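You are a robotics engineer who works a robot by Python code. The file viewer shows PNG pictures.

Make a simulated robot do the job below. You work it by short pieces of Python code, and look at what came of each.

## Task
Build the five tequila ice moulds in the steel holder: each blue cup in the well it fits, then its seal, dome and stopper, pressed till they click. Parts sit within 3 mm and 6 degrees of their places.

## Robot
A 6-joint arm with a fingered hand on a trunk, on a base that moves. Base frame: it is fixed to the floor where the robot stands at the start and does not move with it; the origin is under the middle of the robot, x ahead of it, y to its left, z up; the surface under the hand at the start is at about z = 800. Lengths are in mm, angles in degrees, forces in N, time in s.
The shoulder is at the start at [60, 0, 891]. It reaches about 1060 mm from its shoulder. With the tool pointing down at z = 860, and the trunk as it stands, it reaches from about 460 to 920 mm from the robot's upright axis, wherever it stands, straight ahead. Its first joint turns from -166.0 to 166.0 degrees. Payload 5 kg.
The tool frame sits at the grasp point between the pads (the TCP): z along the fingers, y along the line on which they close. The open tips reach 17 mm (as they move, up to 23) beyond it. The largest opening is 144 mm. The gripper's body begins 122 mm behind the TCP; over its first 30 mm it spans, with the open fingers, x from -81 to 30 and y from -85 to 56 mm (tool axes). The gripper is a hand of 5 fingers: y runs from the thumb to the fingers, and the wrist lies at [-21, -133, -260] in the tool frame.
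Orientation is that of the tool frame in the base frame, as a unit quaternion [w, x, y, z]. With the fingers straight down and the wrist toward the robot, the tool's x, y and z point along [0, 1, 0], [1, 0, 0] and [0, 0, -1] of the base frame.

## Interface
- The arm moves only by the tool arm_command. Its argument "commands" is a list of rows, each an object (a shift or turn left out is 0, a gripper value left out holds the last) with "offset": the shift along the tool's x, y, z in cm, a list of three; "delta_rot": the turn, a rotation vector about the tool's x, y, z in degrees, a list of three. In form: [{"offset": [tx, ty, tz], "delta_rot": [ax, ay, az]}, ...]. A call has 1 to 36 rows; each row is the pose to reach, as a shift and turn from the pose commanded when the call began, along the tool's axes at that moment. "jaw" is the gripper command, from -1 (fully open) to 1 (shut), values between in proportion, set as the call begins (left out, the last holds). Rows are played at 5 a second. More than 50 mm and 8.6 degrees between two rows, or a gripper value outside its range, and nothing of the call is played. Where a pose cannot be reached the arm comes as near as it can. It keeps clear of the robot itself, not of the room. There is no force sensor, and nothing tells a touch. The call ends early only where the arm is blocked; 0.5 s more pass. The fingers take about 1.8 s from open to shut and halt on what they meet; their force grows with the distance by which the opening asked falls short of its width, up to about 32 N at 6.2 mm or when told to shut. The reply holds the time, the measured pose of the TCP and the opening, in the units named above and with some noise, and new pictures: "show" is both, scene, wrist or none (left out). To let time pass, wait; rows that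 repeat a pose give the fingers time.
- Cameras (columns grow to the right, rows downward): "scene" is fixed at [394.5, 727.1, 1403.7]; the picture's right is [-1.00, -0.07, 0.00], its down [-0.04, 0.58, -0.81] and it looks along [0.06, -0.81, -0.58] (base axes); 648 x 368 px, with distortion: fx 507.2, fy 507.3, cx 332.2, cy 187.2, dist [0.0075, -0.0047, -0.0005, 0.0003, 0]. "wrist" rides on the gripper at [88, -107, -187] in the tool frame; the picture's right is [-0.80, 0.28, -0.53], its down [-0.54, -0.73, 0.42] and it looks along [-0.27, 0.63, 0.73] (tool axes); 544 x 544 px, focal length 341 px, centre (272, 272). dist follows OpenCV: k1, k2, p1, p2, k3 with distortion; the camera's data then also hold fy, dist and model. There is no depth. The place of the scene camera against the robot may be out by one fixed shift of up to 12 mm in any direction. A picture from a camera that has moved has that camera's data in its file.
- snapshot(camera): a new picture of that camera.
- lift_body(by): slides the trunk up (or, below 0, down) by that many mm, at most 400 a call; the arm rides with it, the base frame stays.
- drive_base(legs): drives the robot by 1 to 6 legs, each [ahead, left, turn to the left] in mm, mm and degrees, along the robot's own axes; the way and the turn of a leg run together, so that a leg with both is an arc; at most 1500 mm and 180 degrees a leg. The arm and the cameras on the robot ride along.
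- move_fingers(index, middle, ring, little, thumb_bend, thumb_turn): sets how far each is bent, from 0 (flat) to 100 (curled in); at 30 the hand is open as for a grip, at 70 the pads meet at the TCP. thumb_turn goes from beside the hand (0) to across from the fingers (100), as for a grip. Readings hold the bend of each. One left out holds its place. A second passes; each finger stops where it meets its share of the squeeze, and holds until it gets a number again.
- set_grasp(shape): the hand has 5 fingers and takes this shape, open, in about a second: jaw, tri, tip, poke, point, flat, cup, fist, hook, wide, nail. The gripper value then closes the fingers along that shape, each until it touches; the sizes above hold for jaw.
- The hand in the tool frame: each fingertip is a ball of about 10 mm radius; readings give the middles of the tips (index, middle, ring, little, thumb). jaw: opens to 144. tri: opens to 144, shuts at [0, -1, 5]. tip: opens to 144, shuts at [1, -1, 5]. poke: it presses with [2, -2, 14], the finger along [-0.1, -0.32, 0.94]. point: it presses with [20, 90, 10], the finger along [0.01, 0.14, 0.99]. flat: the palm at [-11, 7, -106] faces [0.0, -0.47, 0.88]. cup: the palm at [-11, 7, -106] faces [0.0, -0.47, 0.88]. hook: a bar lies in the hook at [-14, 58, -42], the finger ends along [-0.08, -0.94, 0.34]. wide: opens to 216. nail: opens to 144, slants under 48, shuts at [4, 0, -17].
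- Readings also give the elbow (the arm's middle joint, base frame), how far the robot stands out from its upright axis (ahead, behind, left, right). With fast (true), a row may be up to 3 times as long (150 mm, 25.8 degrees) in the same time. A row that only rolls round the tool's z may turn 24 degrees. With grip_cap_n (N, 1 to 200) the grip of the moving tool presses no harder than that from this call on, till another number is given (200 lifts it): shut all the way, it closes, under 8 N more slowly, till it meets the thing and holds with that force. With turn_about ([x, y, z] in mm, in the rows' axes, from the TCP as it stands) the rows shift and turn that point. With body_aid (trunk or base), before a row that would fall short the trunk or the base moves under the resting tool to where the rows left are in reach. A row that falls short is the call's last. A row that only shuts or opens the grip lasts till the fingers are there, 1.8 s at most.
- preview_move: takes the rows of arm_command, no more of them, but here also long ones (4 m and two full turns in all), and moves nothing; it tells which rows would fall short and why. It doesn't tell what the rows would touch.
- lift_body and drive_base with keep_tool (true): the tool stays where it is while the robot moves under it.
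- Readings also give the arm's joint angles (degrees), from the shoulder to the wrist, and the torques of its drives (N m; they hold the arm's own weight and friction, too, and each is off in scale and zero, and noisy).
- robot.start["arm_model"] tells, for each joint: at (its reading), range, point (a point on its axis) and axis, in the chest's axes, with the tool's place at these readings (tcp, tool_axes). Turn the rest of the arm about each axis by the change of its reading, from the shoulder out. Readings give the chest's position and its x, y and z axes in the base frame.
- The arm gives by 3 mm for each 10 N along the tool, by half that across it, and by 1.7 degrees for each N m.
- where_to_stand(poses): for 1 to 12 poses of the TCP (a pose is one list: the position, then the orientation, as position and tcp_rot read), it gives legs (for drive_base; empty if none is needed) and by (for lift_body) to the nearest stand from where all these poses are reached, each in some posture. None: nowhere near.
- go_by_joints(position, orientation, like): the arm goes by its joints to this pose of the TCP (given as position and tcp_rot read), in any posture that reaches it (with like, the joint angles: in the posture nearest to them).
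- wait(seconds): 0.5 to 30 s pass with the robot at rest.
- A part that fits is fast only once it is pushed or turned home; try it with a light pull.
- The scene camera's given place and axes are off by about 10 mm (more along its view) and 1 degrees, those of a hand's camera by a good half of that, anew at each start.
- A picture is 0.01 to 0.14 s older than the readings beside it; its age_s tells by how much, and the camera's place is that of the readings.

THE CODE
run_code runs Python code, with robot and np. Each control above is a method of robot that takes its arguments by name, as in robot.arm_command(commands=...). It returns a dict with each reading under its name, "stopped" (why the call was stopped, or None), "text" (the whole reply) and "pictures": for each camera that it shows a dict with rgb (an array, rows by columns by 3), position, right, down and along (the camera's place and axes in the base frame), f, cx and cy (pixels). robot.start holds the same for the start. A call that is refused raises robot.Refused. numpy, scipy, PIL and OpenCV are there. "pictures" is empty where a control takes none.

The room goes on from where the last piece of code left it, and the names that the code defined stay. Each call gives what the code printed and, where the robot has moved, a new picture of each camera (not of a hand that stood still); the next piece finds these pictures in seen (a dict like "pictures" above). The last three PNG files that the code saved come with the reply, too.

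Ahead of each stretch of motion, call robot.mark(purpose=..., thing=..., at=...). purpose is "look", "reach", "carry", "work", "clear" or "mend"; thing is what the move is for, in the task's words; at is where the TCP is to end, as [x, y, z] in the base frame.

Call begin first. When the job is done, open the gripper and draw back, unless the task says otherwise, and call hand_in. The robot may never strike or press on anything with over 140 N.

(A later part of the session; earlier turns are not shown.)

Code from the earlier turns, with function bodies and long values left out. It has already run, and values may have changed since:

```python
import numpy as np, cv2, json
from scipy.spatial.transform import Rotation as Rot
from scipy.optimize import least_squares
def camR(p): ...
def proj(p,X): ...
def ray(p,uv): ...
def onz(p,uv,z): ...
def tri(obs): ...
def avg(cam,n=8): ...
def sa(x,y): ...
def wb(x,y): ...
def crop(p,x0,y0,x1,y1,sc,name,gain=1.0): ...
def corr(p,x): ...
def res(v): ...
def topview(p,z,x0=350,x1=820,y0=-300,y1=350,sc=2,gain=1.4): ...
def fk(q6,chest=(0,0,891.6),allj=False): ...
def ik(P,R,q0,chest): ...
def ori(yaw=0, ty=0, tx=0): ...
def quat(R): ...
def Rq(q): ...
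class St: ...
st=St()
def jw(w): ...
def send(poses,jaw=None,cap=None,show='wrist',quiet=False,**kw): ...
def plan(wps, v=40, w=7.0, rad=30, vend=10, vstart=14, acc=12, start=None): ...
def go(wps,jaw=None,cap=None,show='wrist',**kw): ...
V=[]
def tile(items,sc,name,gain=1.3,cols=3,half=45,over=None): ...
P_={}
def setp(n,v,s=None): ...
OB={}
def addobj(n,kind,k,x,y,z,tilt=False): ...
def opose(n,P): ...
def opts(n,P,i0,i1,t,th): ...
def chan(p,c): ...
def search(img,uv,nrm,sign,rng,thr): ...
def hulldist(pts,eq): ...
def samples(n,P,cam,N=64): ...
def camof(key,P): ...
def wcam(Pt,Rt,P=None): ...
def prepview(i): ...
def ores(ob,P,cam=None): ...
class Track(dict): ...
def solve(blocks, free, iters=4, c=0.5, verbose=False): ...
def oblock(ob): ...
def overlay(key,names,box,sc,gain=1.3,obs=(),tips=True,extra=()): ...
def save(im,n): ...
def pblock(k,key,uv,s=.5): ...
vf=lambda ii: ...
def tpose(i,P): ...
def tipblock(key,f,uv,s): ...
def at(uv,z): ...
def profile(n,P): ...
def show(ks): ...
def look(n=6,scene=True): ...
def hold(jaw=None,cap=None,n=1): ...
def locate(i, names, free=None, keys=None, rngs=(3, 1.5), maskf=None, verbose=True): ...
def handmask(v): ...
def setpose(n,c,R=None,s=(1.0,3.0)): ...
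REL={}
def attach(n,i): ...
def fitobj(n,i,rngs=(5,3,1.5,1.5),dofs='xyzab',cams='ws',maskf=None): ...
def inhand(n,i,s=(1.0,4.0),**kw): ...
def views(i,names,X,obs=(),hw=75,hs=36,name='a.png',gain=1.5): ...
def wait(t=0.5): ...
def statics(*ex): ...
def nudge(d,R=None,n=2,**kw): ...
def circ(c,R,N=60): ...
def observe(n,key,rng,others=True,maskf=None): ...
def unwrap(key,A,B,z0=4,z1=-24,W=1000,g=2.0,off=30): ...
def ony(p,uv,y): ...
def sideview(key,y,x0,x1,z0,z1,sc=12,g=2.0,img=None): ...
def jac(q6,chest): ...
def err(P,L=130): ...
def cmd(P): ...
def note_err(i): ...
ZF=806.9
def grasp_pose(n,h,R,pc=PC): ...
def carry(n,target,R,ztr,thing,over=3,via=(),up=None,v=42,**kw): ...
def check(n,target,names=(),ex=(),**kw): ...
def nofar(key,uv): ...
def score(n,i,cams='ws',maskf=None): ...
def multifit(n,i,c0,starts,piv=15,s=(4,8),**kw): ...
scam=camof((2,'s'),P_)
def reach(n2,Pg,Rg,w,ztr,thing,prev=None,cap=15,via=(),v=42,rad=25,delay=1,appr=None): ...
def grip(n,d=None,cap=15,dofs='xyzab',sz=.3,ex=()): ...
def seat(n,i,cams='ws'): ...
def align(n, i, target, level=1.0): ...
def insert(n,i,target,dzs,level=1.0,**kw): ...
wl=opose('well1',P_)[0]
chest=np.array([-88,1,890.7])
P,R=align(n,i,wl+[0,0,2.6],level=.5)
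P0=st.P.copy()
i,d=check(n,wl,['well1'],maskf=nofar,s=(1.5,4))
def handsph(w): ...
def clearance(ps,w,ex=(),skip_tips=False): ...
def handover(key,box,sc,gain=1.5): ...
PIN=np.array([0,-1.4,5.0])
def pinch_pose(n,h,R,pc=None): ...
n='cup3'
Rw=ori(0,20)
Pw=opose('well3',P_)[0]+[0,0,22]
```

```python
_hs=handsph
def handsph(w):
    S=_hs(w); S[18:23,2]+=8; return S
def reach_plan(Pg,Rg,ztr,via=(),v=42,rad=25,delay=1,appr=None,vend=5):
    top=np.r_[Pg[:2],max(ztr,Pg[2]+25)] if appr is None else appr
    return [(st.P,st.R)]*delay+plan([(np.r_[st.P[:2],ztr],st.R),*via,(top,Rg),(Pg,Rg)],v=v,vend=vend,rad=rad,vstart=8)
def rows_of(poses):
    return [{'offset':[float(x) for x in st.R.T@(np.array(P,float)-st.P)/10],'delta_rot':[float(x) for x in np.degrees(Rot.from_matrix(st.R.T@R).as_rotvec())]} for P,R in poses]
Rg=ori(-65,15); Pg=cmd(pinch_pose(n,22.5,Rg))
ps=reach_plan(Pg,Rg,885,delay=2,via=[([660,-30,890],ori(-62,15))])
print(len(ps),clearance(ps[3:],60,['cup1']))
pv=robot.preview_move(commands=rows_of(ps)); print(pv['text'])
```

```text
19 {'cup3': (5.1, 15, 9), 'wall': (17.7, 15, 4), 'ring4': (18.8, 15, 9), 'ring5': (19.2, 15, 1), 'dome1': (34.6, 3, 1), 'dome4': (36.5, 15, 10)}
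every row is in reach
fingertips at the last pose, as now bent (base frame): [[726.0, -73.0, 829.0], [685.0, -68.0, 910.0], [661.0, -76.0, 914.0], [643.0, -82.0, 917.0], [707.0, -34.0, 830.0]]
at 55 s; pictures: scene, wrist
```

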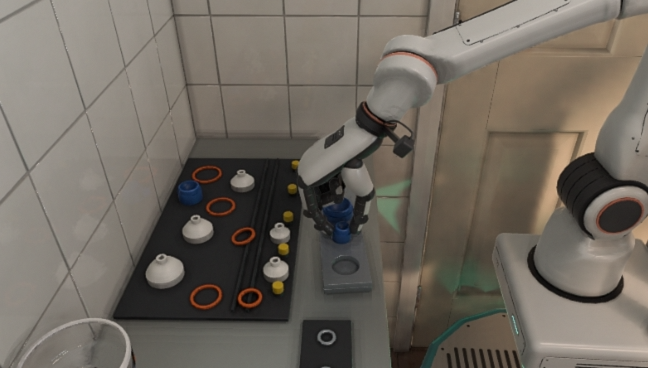

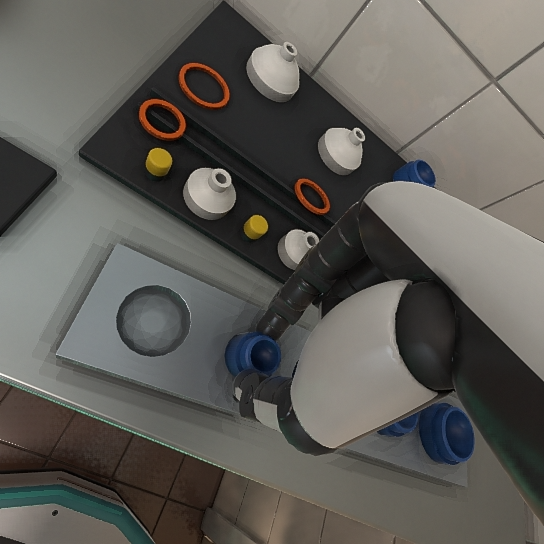

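```python
robot.mark(purpose='reach',thing='blue cup',at=[float(x) for x in Pg])
ps=reach_plan(Pg+[0,0,28],Rg,885,delay=2,via=[([660,-30,890],ori(-62,15))],vend=8)
send(ps,jaw=jw(61),cap=15)
i=look(); locate(i,statics('cup1'),rngs=(6,3,1.5)); seat('cup1',i,'s')
print('want',pinch_pose(n,22.5,Rg)-tpose(i,P_)[0])
views(i,[n],opose(n,P_)[0]+[0,0,30],hs=45)
save(handover((i,'s'),(110,20,300,230),5),'b.png')
```

```text
t 60.6 cmd [716.41 -56.39 861.  ] meas-cmd [-1.21 -0.31  0.6 ] rot [ 0.08  0.07 -0.05] w 61.0 stop None 
   tips [-0.1, 40.9, 6.1] [0.4, -41.5, 3.4] q [-2.4, 28.2, 0.0, 77.7, -53.4, 60.5, 74.0] tq [-2.39, -30.27, 0.49, -18.59, -1.91, -0.93, -0.35] chest 890.9
view 34 tcp [716.14 -57.67 860.82] -cmd [-0.27 -1.28 -0.18] rot [-0.08 -0.02 -0.01] ['cup3', 'dome4', 'ring4', 'ring5', 'stop5'] med 0.24
cup1 at [413.36  55.92 807.46] tilt [ 0. -0.] sd [0.17 0.4  0.35 0.01 0.01] [('s', 79, 0.16)]
want [ -0.11   0.47 -28.05]
at 61 s; pictures: scene, wrist, a.png, b.png
```

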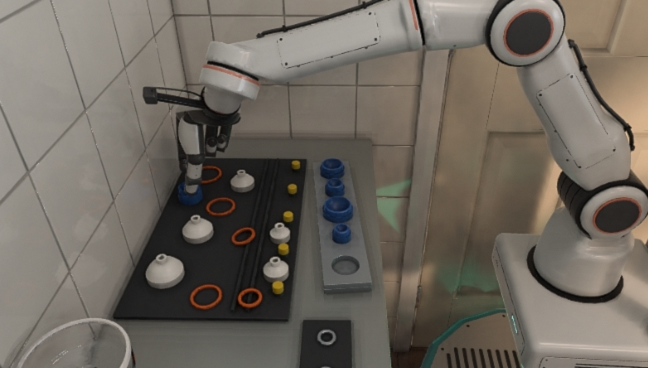

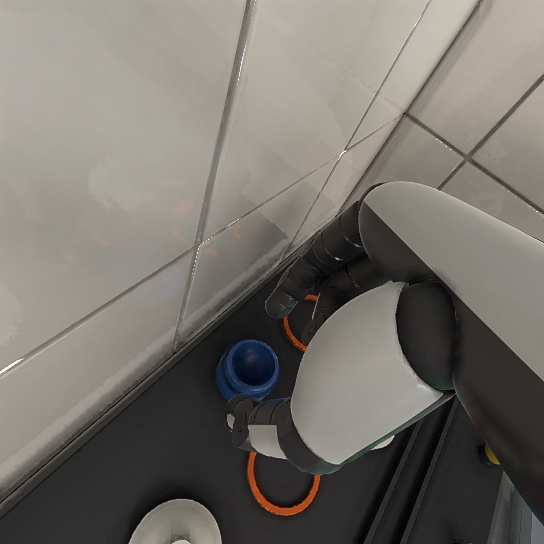

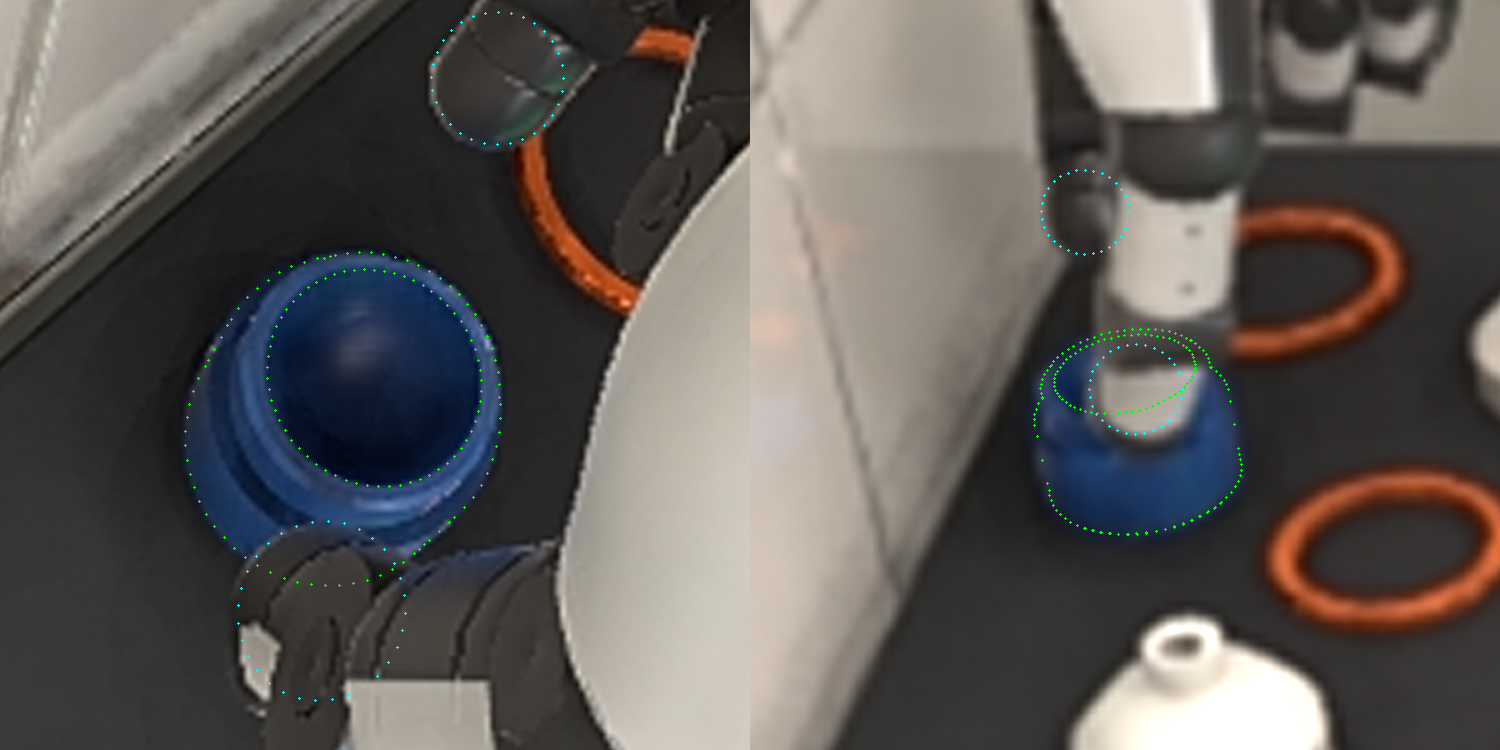

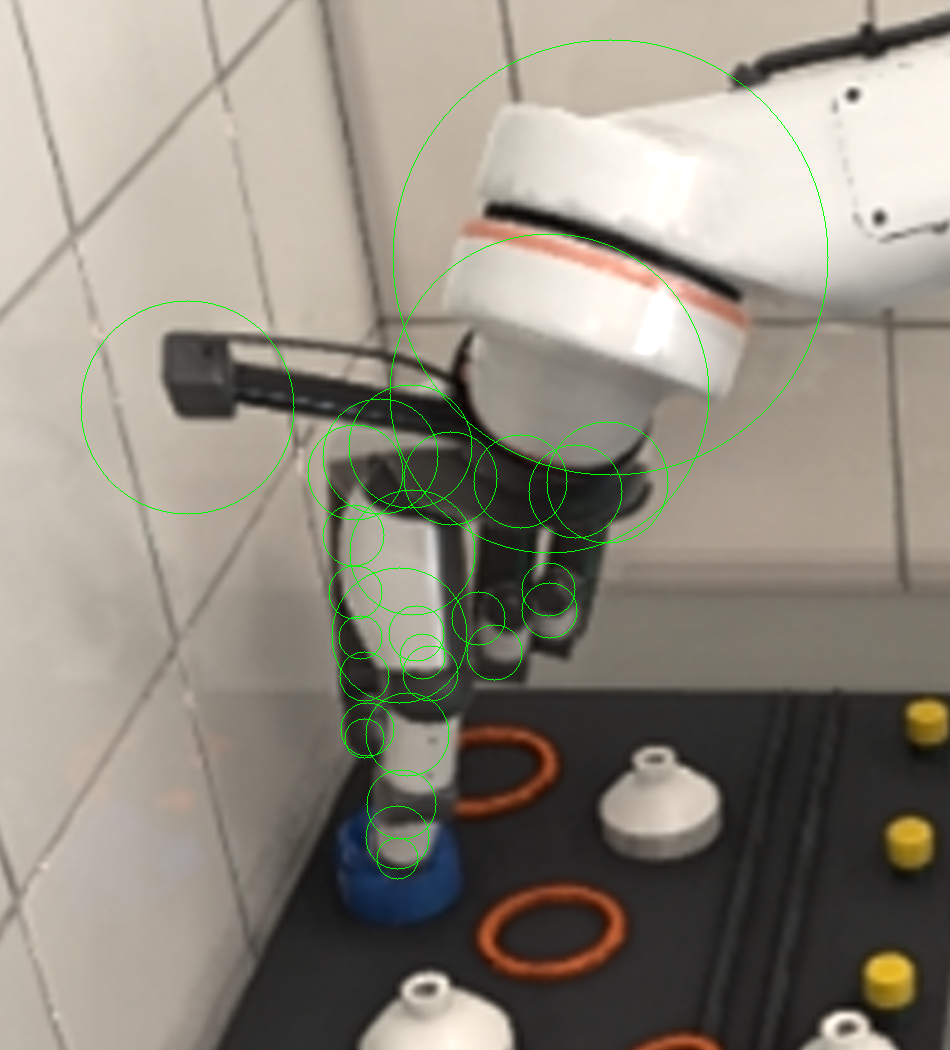

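```python
def handsph(w):
    S=_hs(w); S[18:21,2]+=10; S[21,2]=-36; S[22,2]=-46; S[23,2]=-45; S[24,2]=-58; S[15]=(92,-112,-195,22); return S
go([(st.P+[-.1,.5,-28],st.R)],v=14,vend=5,vstart=8)
i,ob=grip(n,None,cap=14)
views(i,[n],opose(n,P_)[0]+[0,0,20],ob)
```

```text
t 61.8 cmd [716.31 -55.89 833.  ] meas-cmd [-0.51 -2.71  0.1 ] rot [ 0.06  0.18 -0.05] w 61.0 stop None 
   tips [-0.1, 40.9, 6.1] [0.4, -41.5, 3.4] q [-2.4, 29.4, 0.0, 80.0, -54.1, 57.3, 77.7] tq [-2.21, -30.74, 0.61, -17.93, -1.9, -0.78, -0.29] chest 890.9
t 63.5 cmd [716.31 -55.89 833.  ] meas-cmd [-0.51 -2.41 -0.2 ] rot [ 0.17  0.2  -0.04] w 38.4 stop None 
   tips [0.0, 28.2, 6.3] [0.3, -31.7, 4.0] q [-2.5, 29.4, 0.0, 80.0, -54.2, 57.3, 77.7] tq [-1.74, -30.92, 0.52, -18.3, -1.87, -0.85, -0.34] chest 890.8
view 35 tcp [716.65 -57.34 832.53] -cmd [ 0.34 -1.45 -0.47] rot [ 0.1   0.1  -0.06] ['dome4', 'dome3', 'ring4'] med 0.32
cup3 at [716.72 -56.04 805.61] tilt [-0.05  0.07] sd [0.15 0.19 0.24 0.31 0.34] [('w', 146, 0.19), ('s', 59, 0.29)]
rel [-6.36 -1.1  26.17]
at 63 s; pictures: scene, wrist, a.png
```

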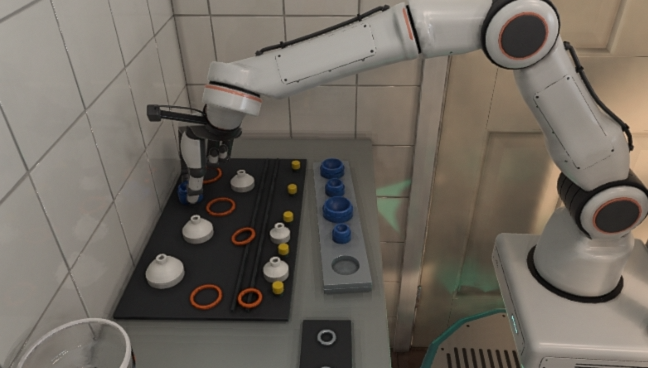

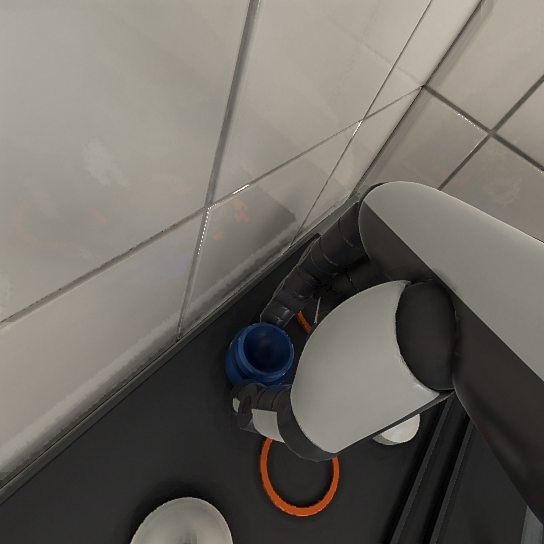

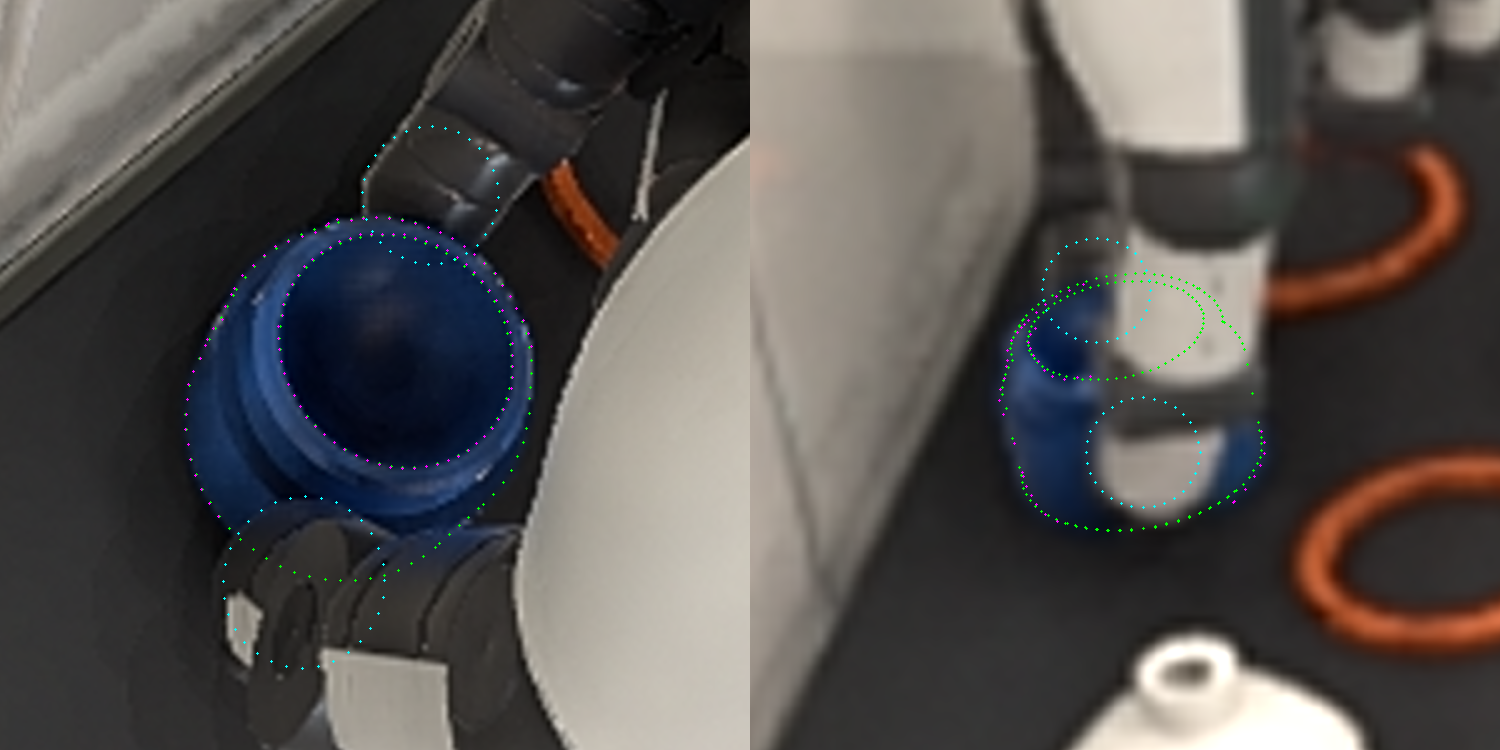

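```python
def carry(n,target,R,ztr,thing,over=3,via=(),up=None,v=42,w=None,dry=False,**kw):
    Pt=cmd(np.array(target)+[0,0,over]-R@REL[n][0])
    ps=plan([(np.r_[st.P[:2],ztr] if up is None else up,st.R),*via,(np.r_[Pt[:2],max(ztr,Pt[2]+15)],R),(Pt,R)],v=v,vend=4,vstart=8,**kw)
    cl=clearance(ps,w or st.last['width'],[n]); print(len(ps),cl)
    if dry: return ps
    robot.mark(purpose='carry',thing=thing,at=[float(x) for x in Pt])
    send(ps)
wl=opose('well3',P_)[0]
carry(n,wl,ori(-10,15),886,'blue cup',over=3,up=[708,-54,886],via=[([660,-25,888],ori(-62,15))],rad=25)
i,d=check(n,wl,['well3'],['well3'],s=(1.5,4),maskf=nofar); note_err(i)
```

```text
15 {'wall': (22.0, 0, 4), 'cup1': (24.7, 14, 23), 'ring4': (25.2, 0, 10), 'ring5': (28.7, 0, 1), 'dome3': (34.7, 0, 23), 'dome1': (35.3, 8, 1)}
t 66.9 cmd [406.32 124.5  846.21] meas-cmd [-0.72 -1.5  -0.01] rot [-0.09 -0.22 -0.09] w 36.9 stop None 
   tips [-0.1, 27.9, 6.6] [-1.0, -32.2, 4.0] q [-11.9, -21.7, 0.0, 137.3, -12.1, 28.8, 23.3] tq [-2.02, -8.87, 0.4, -18.98, -0.22, -1.8, -0.29] chest 890.9
view 36 tcp [404.54 122.75 846.07] -cmd [-1.78 -1.75 -0.14] rot [-0.07 -0.14 -0.17] ['dome5', 'dome4', 'dome2', 'ring3', 'ring1', 'ring2', 'ring5', 'stop1', 'stop2'] med 0.13
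cup3 at [403.1  123.34 819.14] tilt [-0.36  0.43] sd [0.18 0.1  0.23 0.27 0.33] [('w', 143, 0.16), ('s', 70, 0.2)]
   rel [-6.64 -1.6  26.1 ] change [-0.28 -0.5  -0.07]
to target [ 0.44  1.32 -2.41]
at 67 s; pictures: scene, wrist, a.png
```

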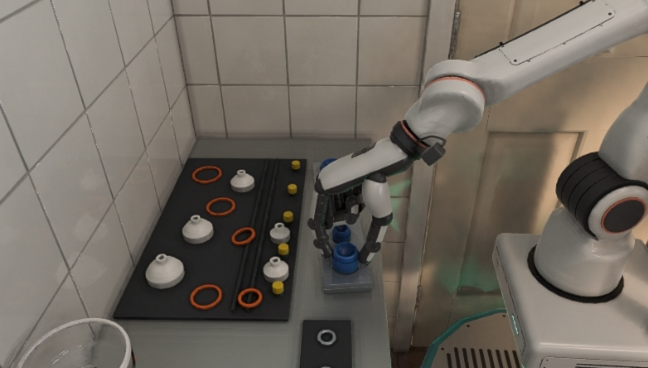

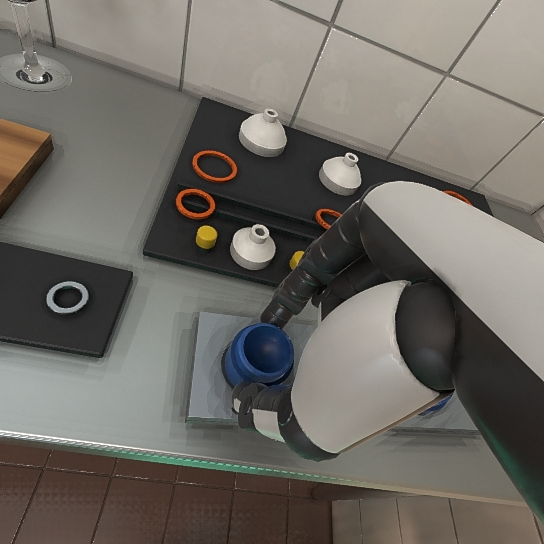

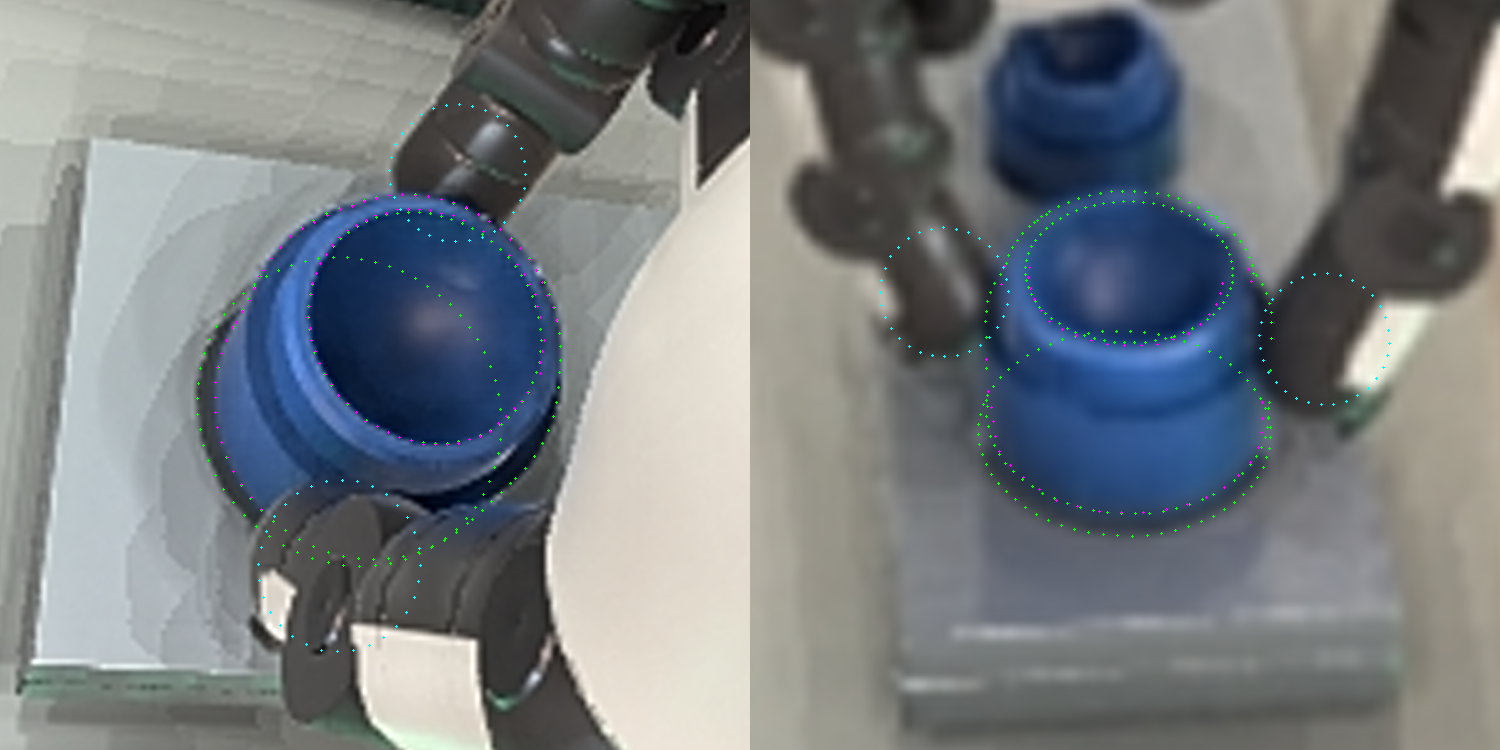

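```python
insert(n,i,wl,(2.0,1.0,-2,-5.2),level=0)
OB[n]['inwell']=True; OB['well3']['hide']=True
i,d=check(n,wl,['well3'],maskf=nofar)
```

```text
t 68.2 cmd [406.76 125.82 838.6 ] meas-cmd [ 0.04 -0.82  1.4 ] rot [-0.16 -0.11 -0.24] w 36.9 stop None 
   tips [-0.1, 27.9, 6.6] [-1.0, -32.2, 4.0] q [-12.1, -20.9, 0.0, 137.7, -12.4, 27.5, 24.5] tq [-2.99, -8.53, -0.09, -18.62, -0.21, -1.81, -0.24] chest 890.9
view 37 tcp [405.67 124.18 839.24] -cmd [-1.09 -1.64  0.64] rot [-0.07 -0.09 -0.18] ['dome5', 'dome4', 'dome2', 'ring3', 'ring1', 'ring2', 'ring5', 'stop1', 'stop2'] med 0.13
cup3 at [404.45 124.59 811.92] tilt [-0.59  0.25] sd [0.34 0.22 0.36 0.46 0.47] [('w', 116, 0.16), ('s', 26, 0.21)]
   rel [-6.87 -1.32 26.44] change [-0.23  0.28  0.34]
to target [-0.91  0.07  4.81]
at 68 s; pictures: scene, wrist, a.png
```

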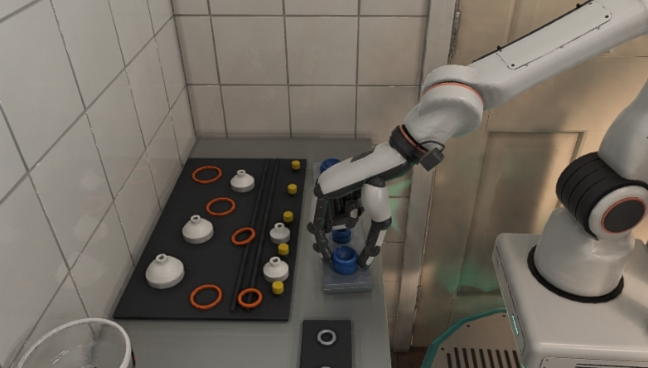

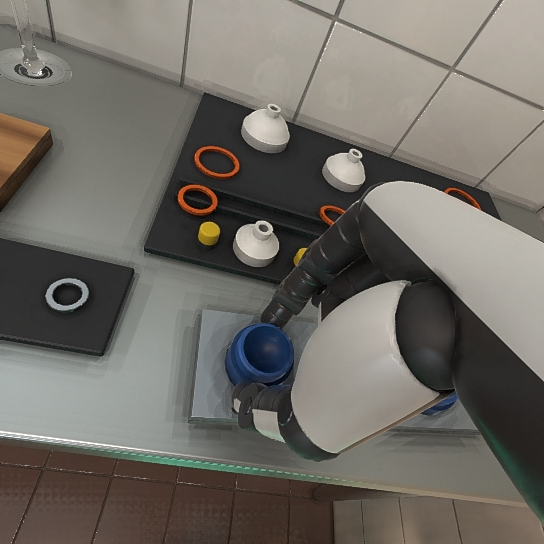

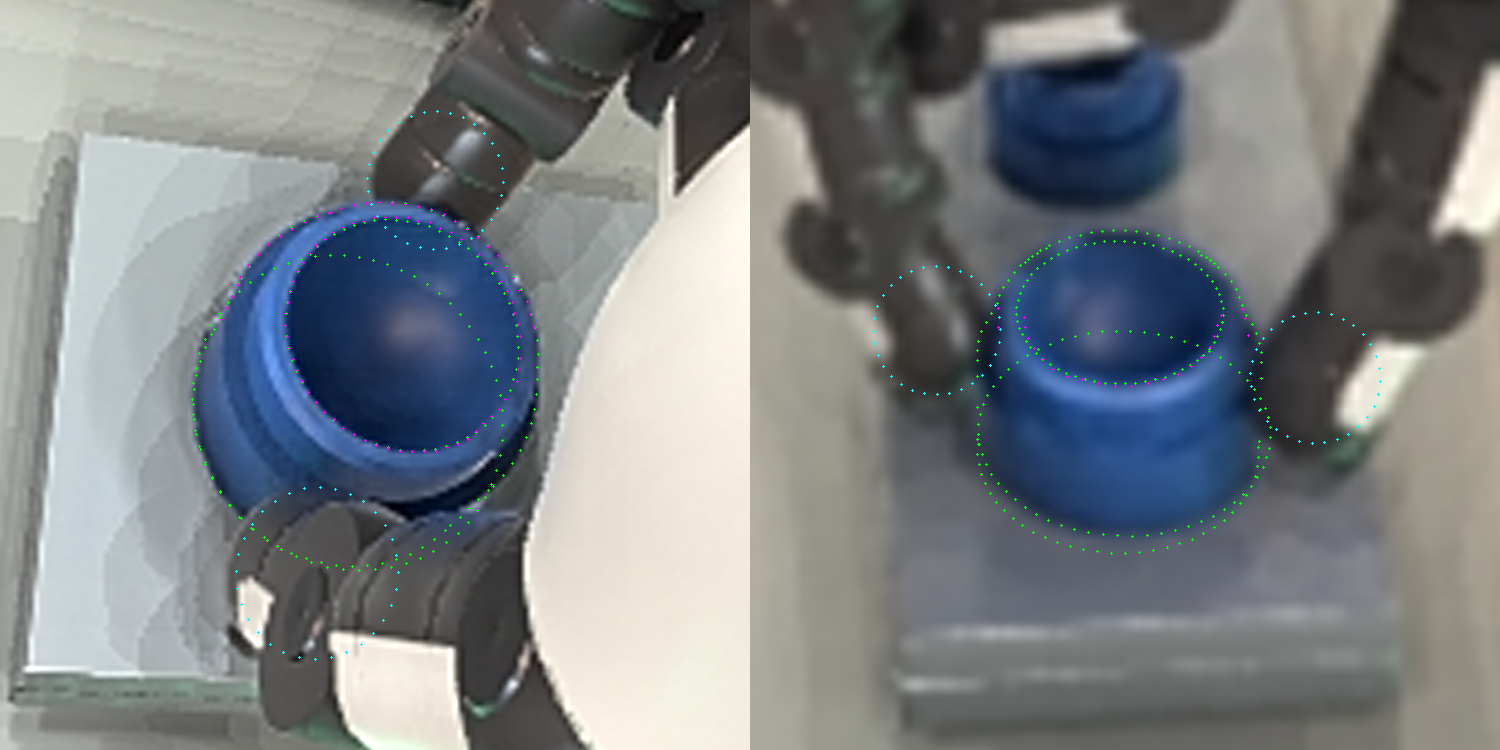

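```python
setpose('cup3',[wl[0],wl[1],ZF],None)
n='ring3'; c=opose(n,P_)[0]
robot.mark(purpose='reach',thing='seal',at=[float(c[0]),float(c[1]),825.])
ps=[(st.P,st.R)]*2+plan([(np.r_[st.P[:2],882],st.R),([c[0]-8,c[1],880],ori(0))],v=42,vend=10,vstart=8)
print(clearance(ps[3:],60,['cup3']),clearance(ps[-1:],144))
send(ps,jaw=jw(58))
r=robot.set_grasp(shape='nail'); st.last=r; print(r['text'])
i=look(); locate(i,statics('cup3')); note_err(i); seat('cup3',i,'s')
```

```text
{'dome2': (27.3, 3, 1), 'stop1': (35.2, 5, 10), 'cup1': (41.6, 0, 23), 'ring1': (43.8, 8, 10), 'dome5': (48.8, 8, 1), 'stop2': (50.1, 2, 1)} {'wall': (33.2, 0, 4), 'dome5': (34.1, 0, 1), 'stop1': (37.2, 0, 10), 'ring1': (44.0, 0, 10), 'dome2': (51.8, 0, 10), 'ring3': (71.4, 0, 0)}
t 72.1 cmd [609.6 198.2 880. ] meas-cmd [-1.  -1.1  0.1] rot [0.   0.16 0.  ] w 57.1 stop None 
   tips [0.3, 38.6, 5.3] [-0.5, -41.2, 4.3] q [-19.2, 15.0, 0.0, 91.7, -30.0, 45.8, 17.8] tq [-2.08, -25.66, 0.57, -18.16, -0.8, -1.54, -0.14] chest 890.7
time_s: 73.0
position: [608.7, 197.1, 879.7]
tcp_rot: [-0.001, 0.707, 0.707, 0.0]
width: 138.1
shape: nail
bend: [30.0, 93.0, 95.0, 96.0, 33.0, 98.0]
fingertips: [[0.0, 81.0, 4.2], [-12.1, -5.4, -67.8], [-35.3, -9.6, -78.9], [-51.1, -10.9, -87.5], [0.1, -82.6, 3.1]]
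joint angles: [-19.2, 14.9, 0.0, 91.9, -30.0, 45.6, 18.0]
joint torques: [-2.31, -25.71, 0.56, -19.12, -0.74, -1.53, -0.26]
elbow: [94.2, 44.5, 1221.1]
trunk travel left (down, up): [-300.0, 290.0]
robot x, y, heading: [-89.7, -0.6, 0.2]
stands out: [791.0, 319.0, 319.0, 319.0]
chest position: [-87.7, 0.5, 890.7]
chest axes: [[1.0, 0.0, -0.0011], [0.0, 1.0, -0.0009], [0.0011, 0.0009, 1.0]]
view 38 tcp [609.03 197.97 879.8 ] -cmd [-0.57 -0.23 -0.2 ] rot [ 0.14  0.12 -0.1 ] ['dome5', 'dome3', 'dome1', 'ring3', 'ring1', 'ring2', 'ring4', 'ring5', 'stop1'] med 0.15
cup3 at [403.88 124.44 807.34] tilt [-0.  0.] sd [0.17 0.38 0.35 0.01 0.01] [('s', 82, 0.14)]
at 73 s; pictures: scene, wrist
```

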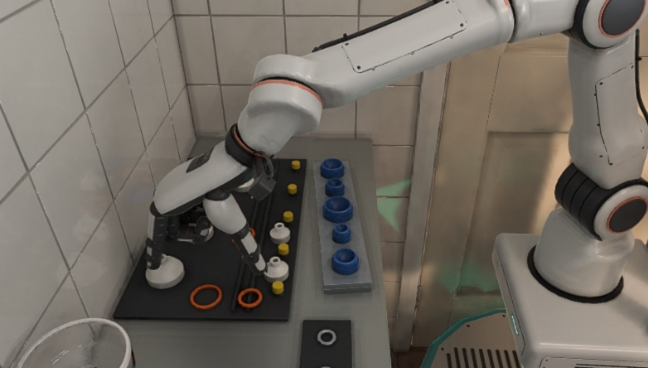

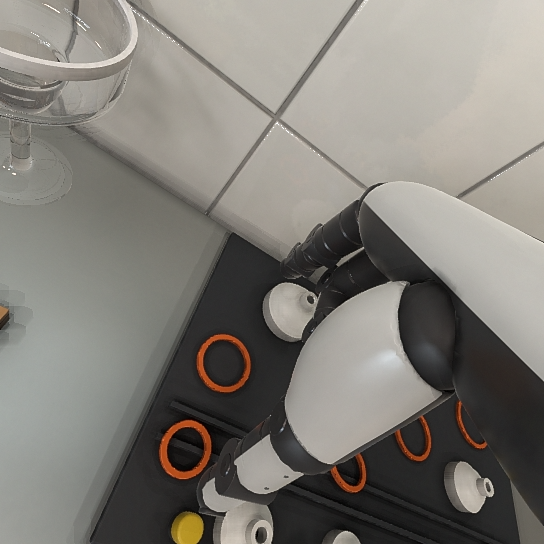

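```python
c=opose(n,P_)[0]
ps=[(st.P,st.R)]*2+plan([([c[0]+1.8,c[1]+.3,872],ori(0)),([c[0]+1.8,c[1]+.3,845],ori(0))],v=9,vend=6,vstart=4,rad=8)
send(ps,jaw=jw(42))
i=look(16); locate(i,statics()); note_err(i); print(st.last['fingertips'],st.last['bend'])
Pt=tpose(i,P_)[0]
save(sideview((i,'s'),Pt[1],Pt[0]-75,Pt[0]+80,800,910,sc=9,g=2.6),'a.png')
save(overlay((i,'w'),[n],(180,270,340,450),7,2.2),'b.png')
```

```text
t 76.7 cmd [619.4 198.5 845. ] meas-cmd [ 0.9 -0.5 -0.5] rot [-0.08  0.08  0.  ] w 41.4 stop None 
   tips [1.0, 30.1, -16.1] [1.6, -31.5, -18.2] q [-18.8, 17.9, 0.0, 93.0, -30.1, 41.0, 20.9] tq [-1.58, -26.15, 0.49, -18.26, -0.66, -1.5, -0.21] chest 890.7
view 39 tcp [619.61 198.36 844.12] -cmd [ 0.21 -0.14 -0.88] rot [ 0.05  0.12 -0.07] ['dome3', 'dome2', 'ring3', 'ring1', 'ring2', 'ring4'] med 0.15
[[1.0, 30.1, -16.1], [-12.1, -5.4, -67.8], [-35.3, -9.6, -78.9], [-51.1, -10.9, -87.5], [1.6, -31.5, -18.2]] [69.0, 93.0, 95.0, 96.0, 48.0, 100.0]
at 77 s; pictures: scene, wrist, a.png, b.png
```

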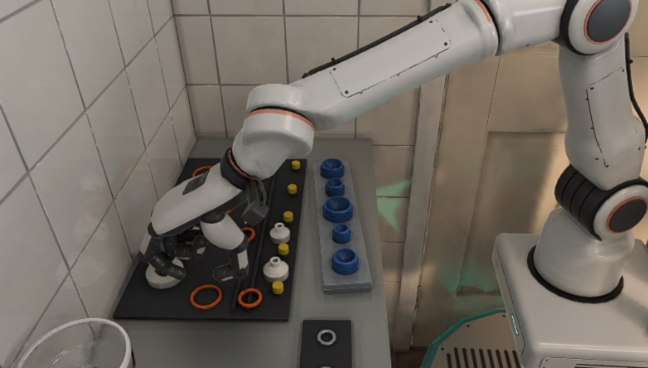

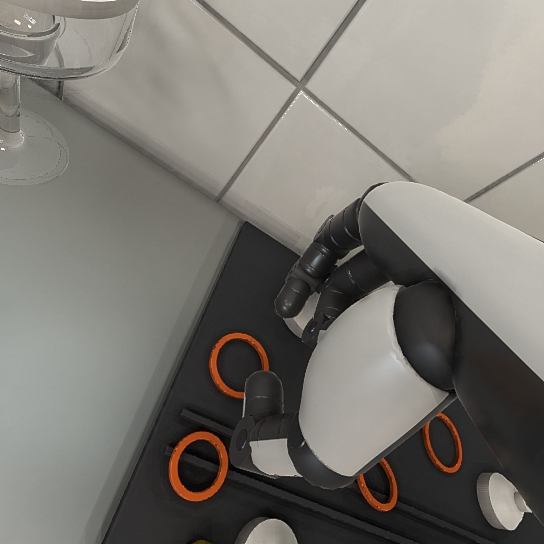

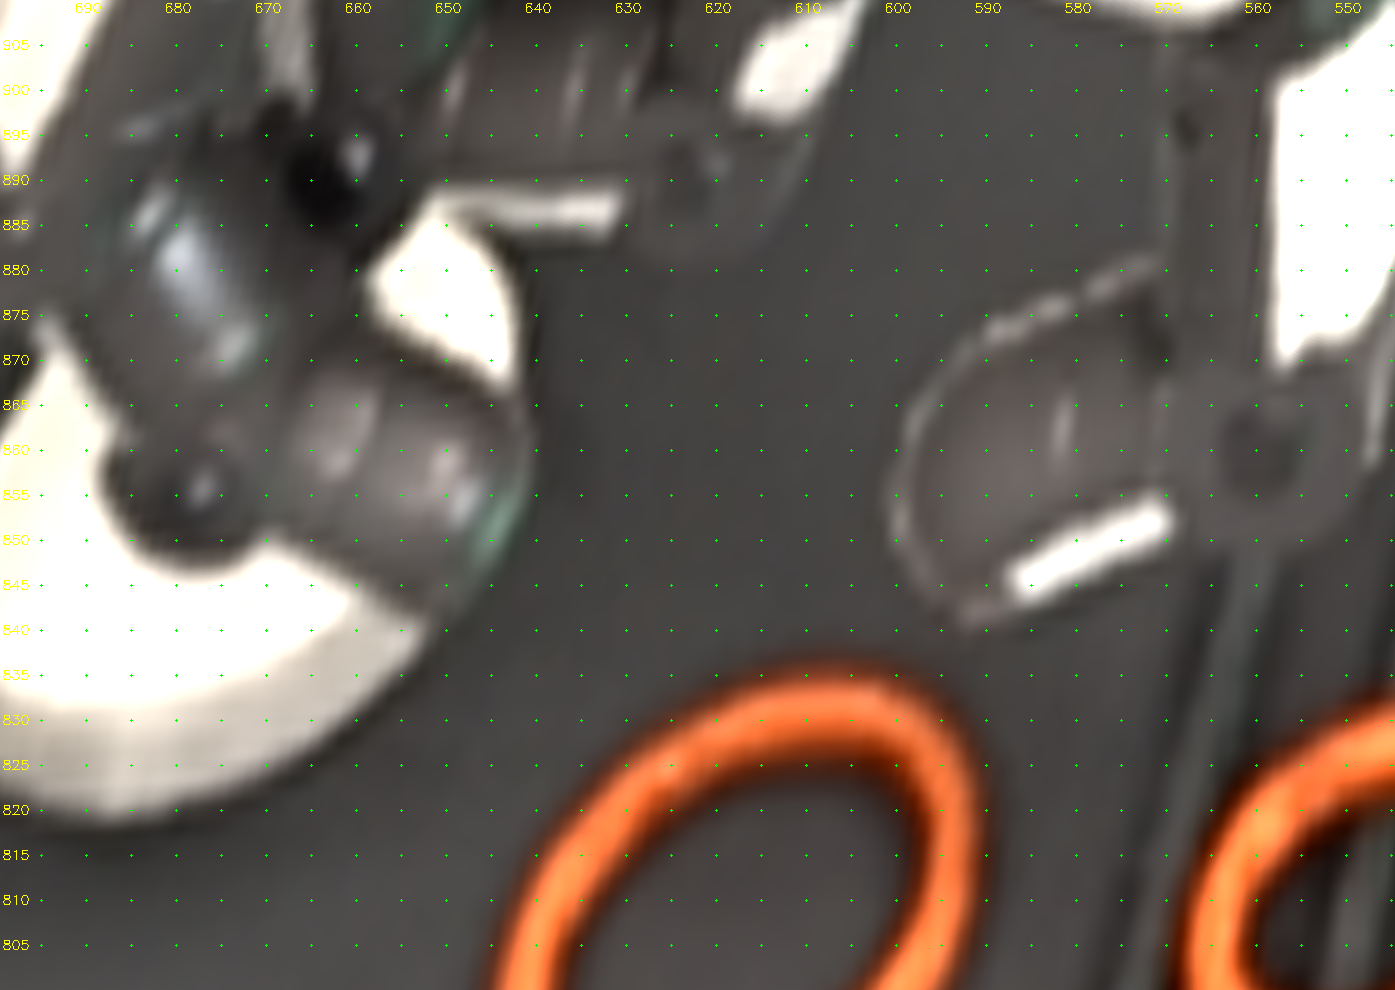

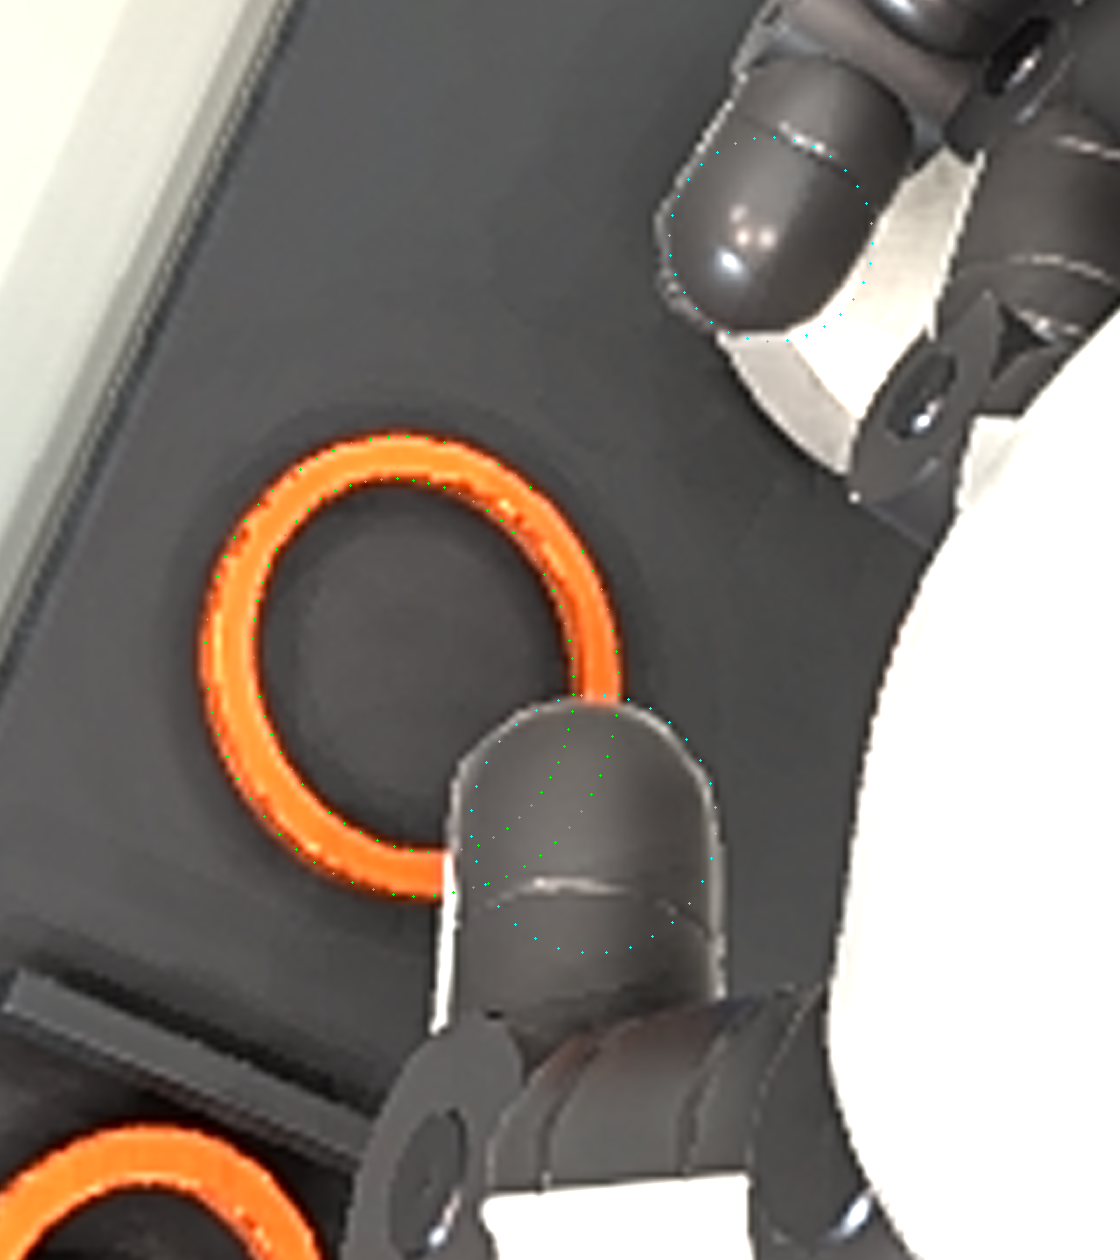

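```python
# glass rim
gl=[((2,'w'),[(370,290),(420,236),(500,252),(565,312),(580,365),(540,408),(490,420),(420,385)],2.5),((3,'w'),[(22,40),(60,130),(150,200),(290,236),(360,212),(378,160),(340,100),(250,30)],2.5)]
def gres(v):
    r=[]
    for key,pts,sc in gl:
        X=onz(camof(key,P_),np.array(pts)/sc,v[2]); r+=list(np.hypot(X[:,0]-v[0],X[:,1]-v[1])-v[3])
    X=onz(scam,[(25,355),(50,332),(85,319),(115,326),(131,350)],v[2]); r+=list(np.hypot(X[:,0]-v[0],X[:,1]-v[1])-v[3])
    return np.array(r)
o=least_squares(gres,[690,370,930,55]); print('glass',o.x,np.abs(o.fun).mean()); GL=o.x
im=topview(camof((39,'w'),P_),813.0,500,640,150,260,sc=7,gain=2.5); im2=topview(camof((23,'w'),P_),813.0,530,670,-220,-30,sc=5,gain=2.8)
save(im,'a.png'); save(im2,'b.png')
save(topview(camof((27,'w'),P_),813.0,520,700,-60,130,sc=6,gain=2.8),'c.png')
```

```text
glass [681.76 417.24 935.12  60.22] 2.9370654323106526
Traceback (most recent call last):
  File "code51", line 11, in <module>
    im=topview(camof((39,'w'),P_),813.0,500,640,150,260,sc=7,gain=2.5); im2=topview(camof((23,'w'),P_),813.0,530,670,-220,-30,sc=5,gain=2.8)
  File "code3", line 23, in topview
    im=cv2.remap(np.asarray(p['rgb'],np.float32),uv[...,0],uv[...,1],cv2.INTER_CUBIC)
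                            ~^^^^^^^
KeyError: 'rgb'
at 77 s; pictures: none, as the robot has not moved
```

```python
def tv(i,z,*a,**k):
    c=camof((i,'w'),P_); c['rgb']=V[i]['w']['rgb']; return topview(c,z,*a,**k)
save(tv(39,813.0,500,640,150,260,sc=7,gain=2.5),'a.png'); save(tv(23,813.0,530,670,-220,-30,sc=5,gain=2.8),'b.png')
save(tv(27,813.0,520,700,-60,130,sc=6,gain=2.8),'c.png')
```

```text
at 77 s; pictures: a.png, b.png, c.png
```

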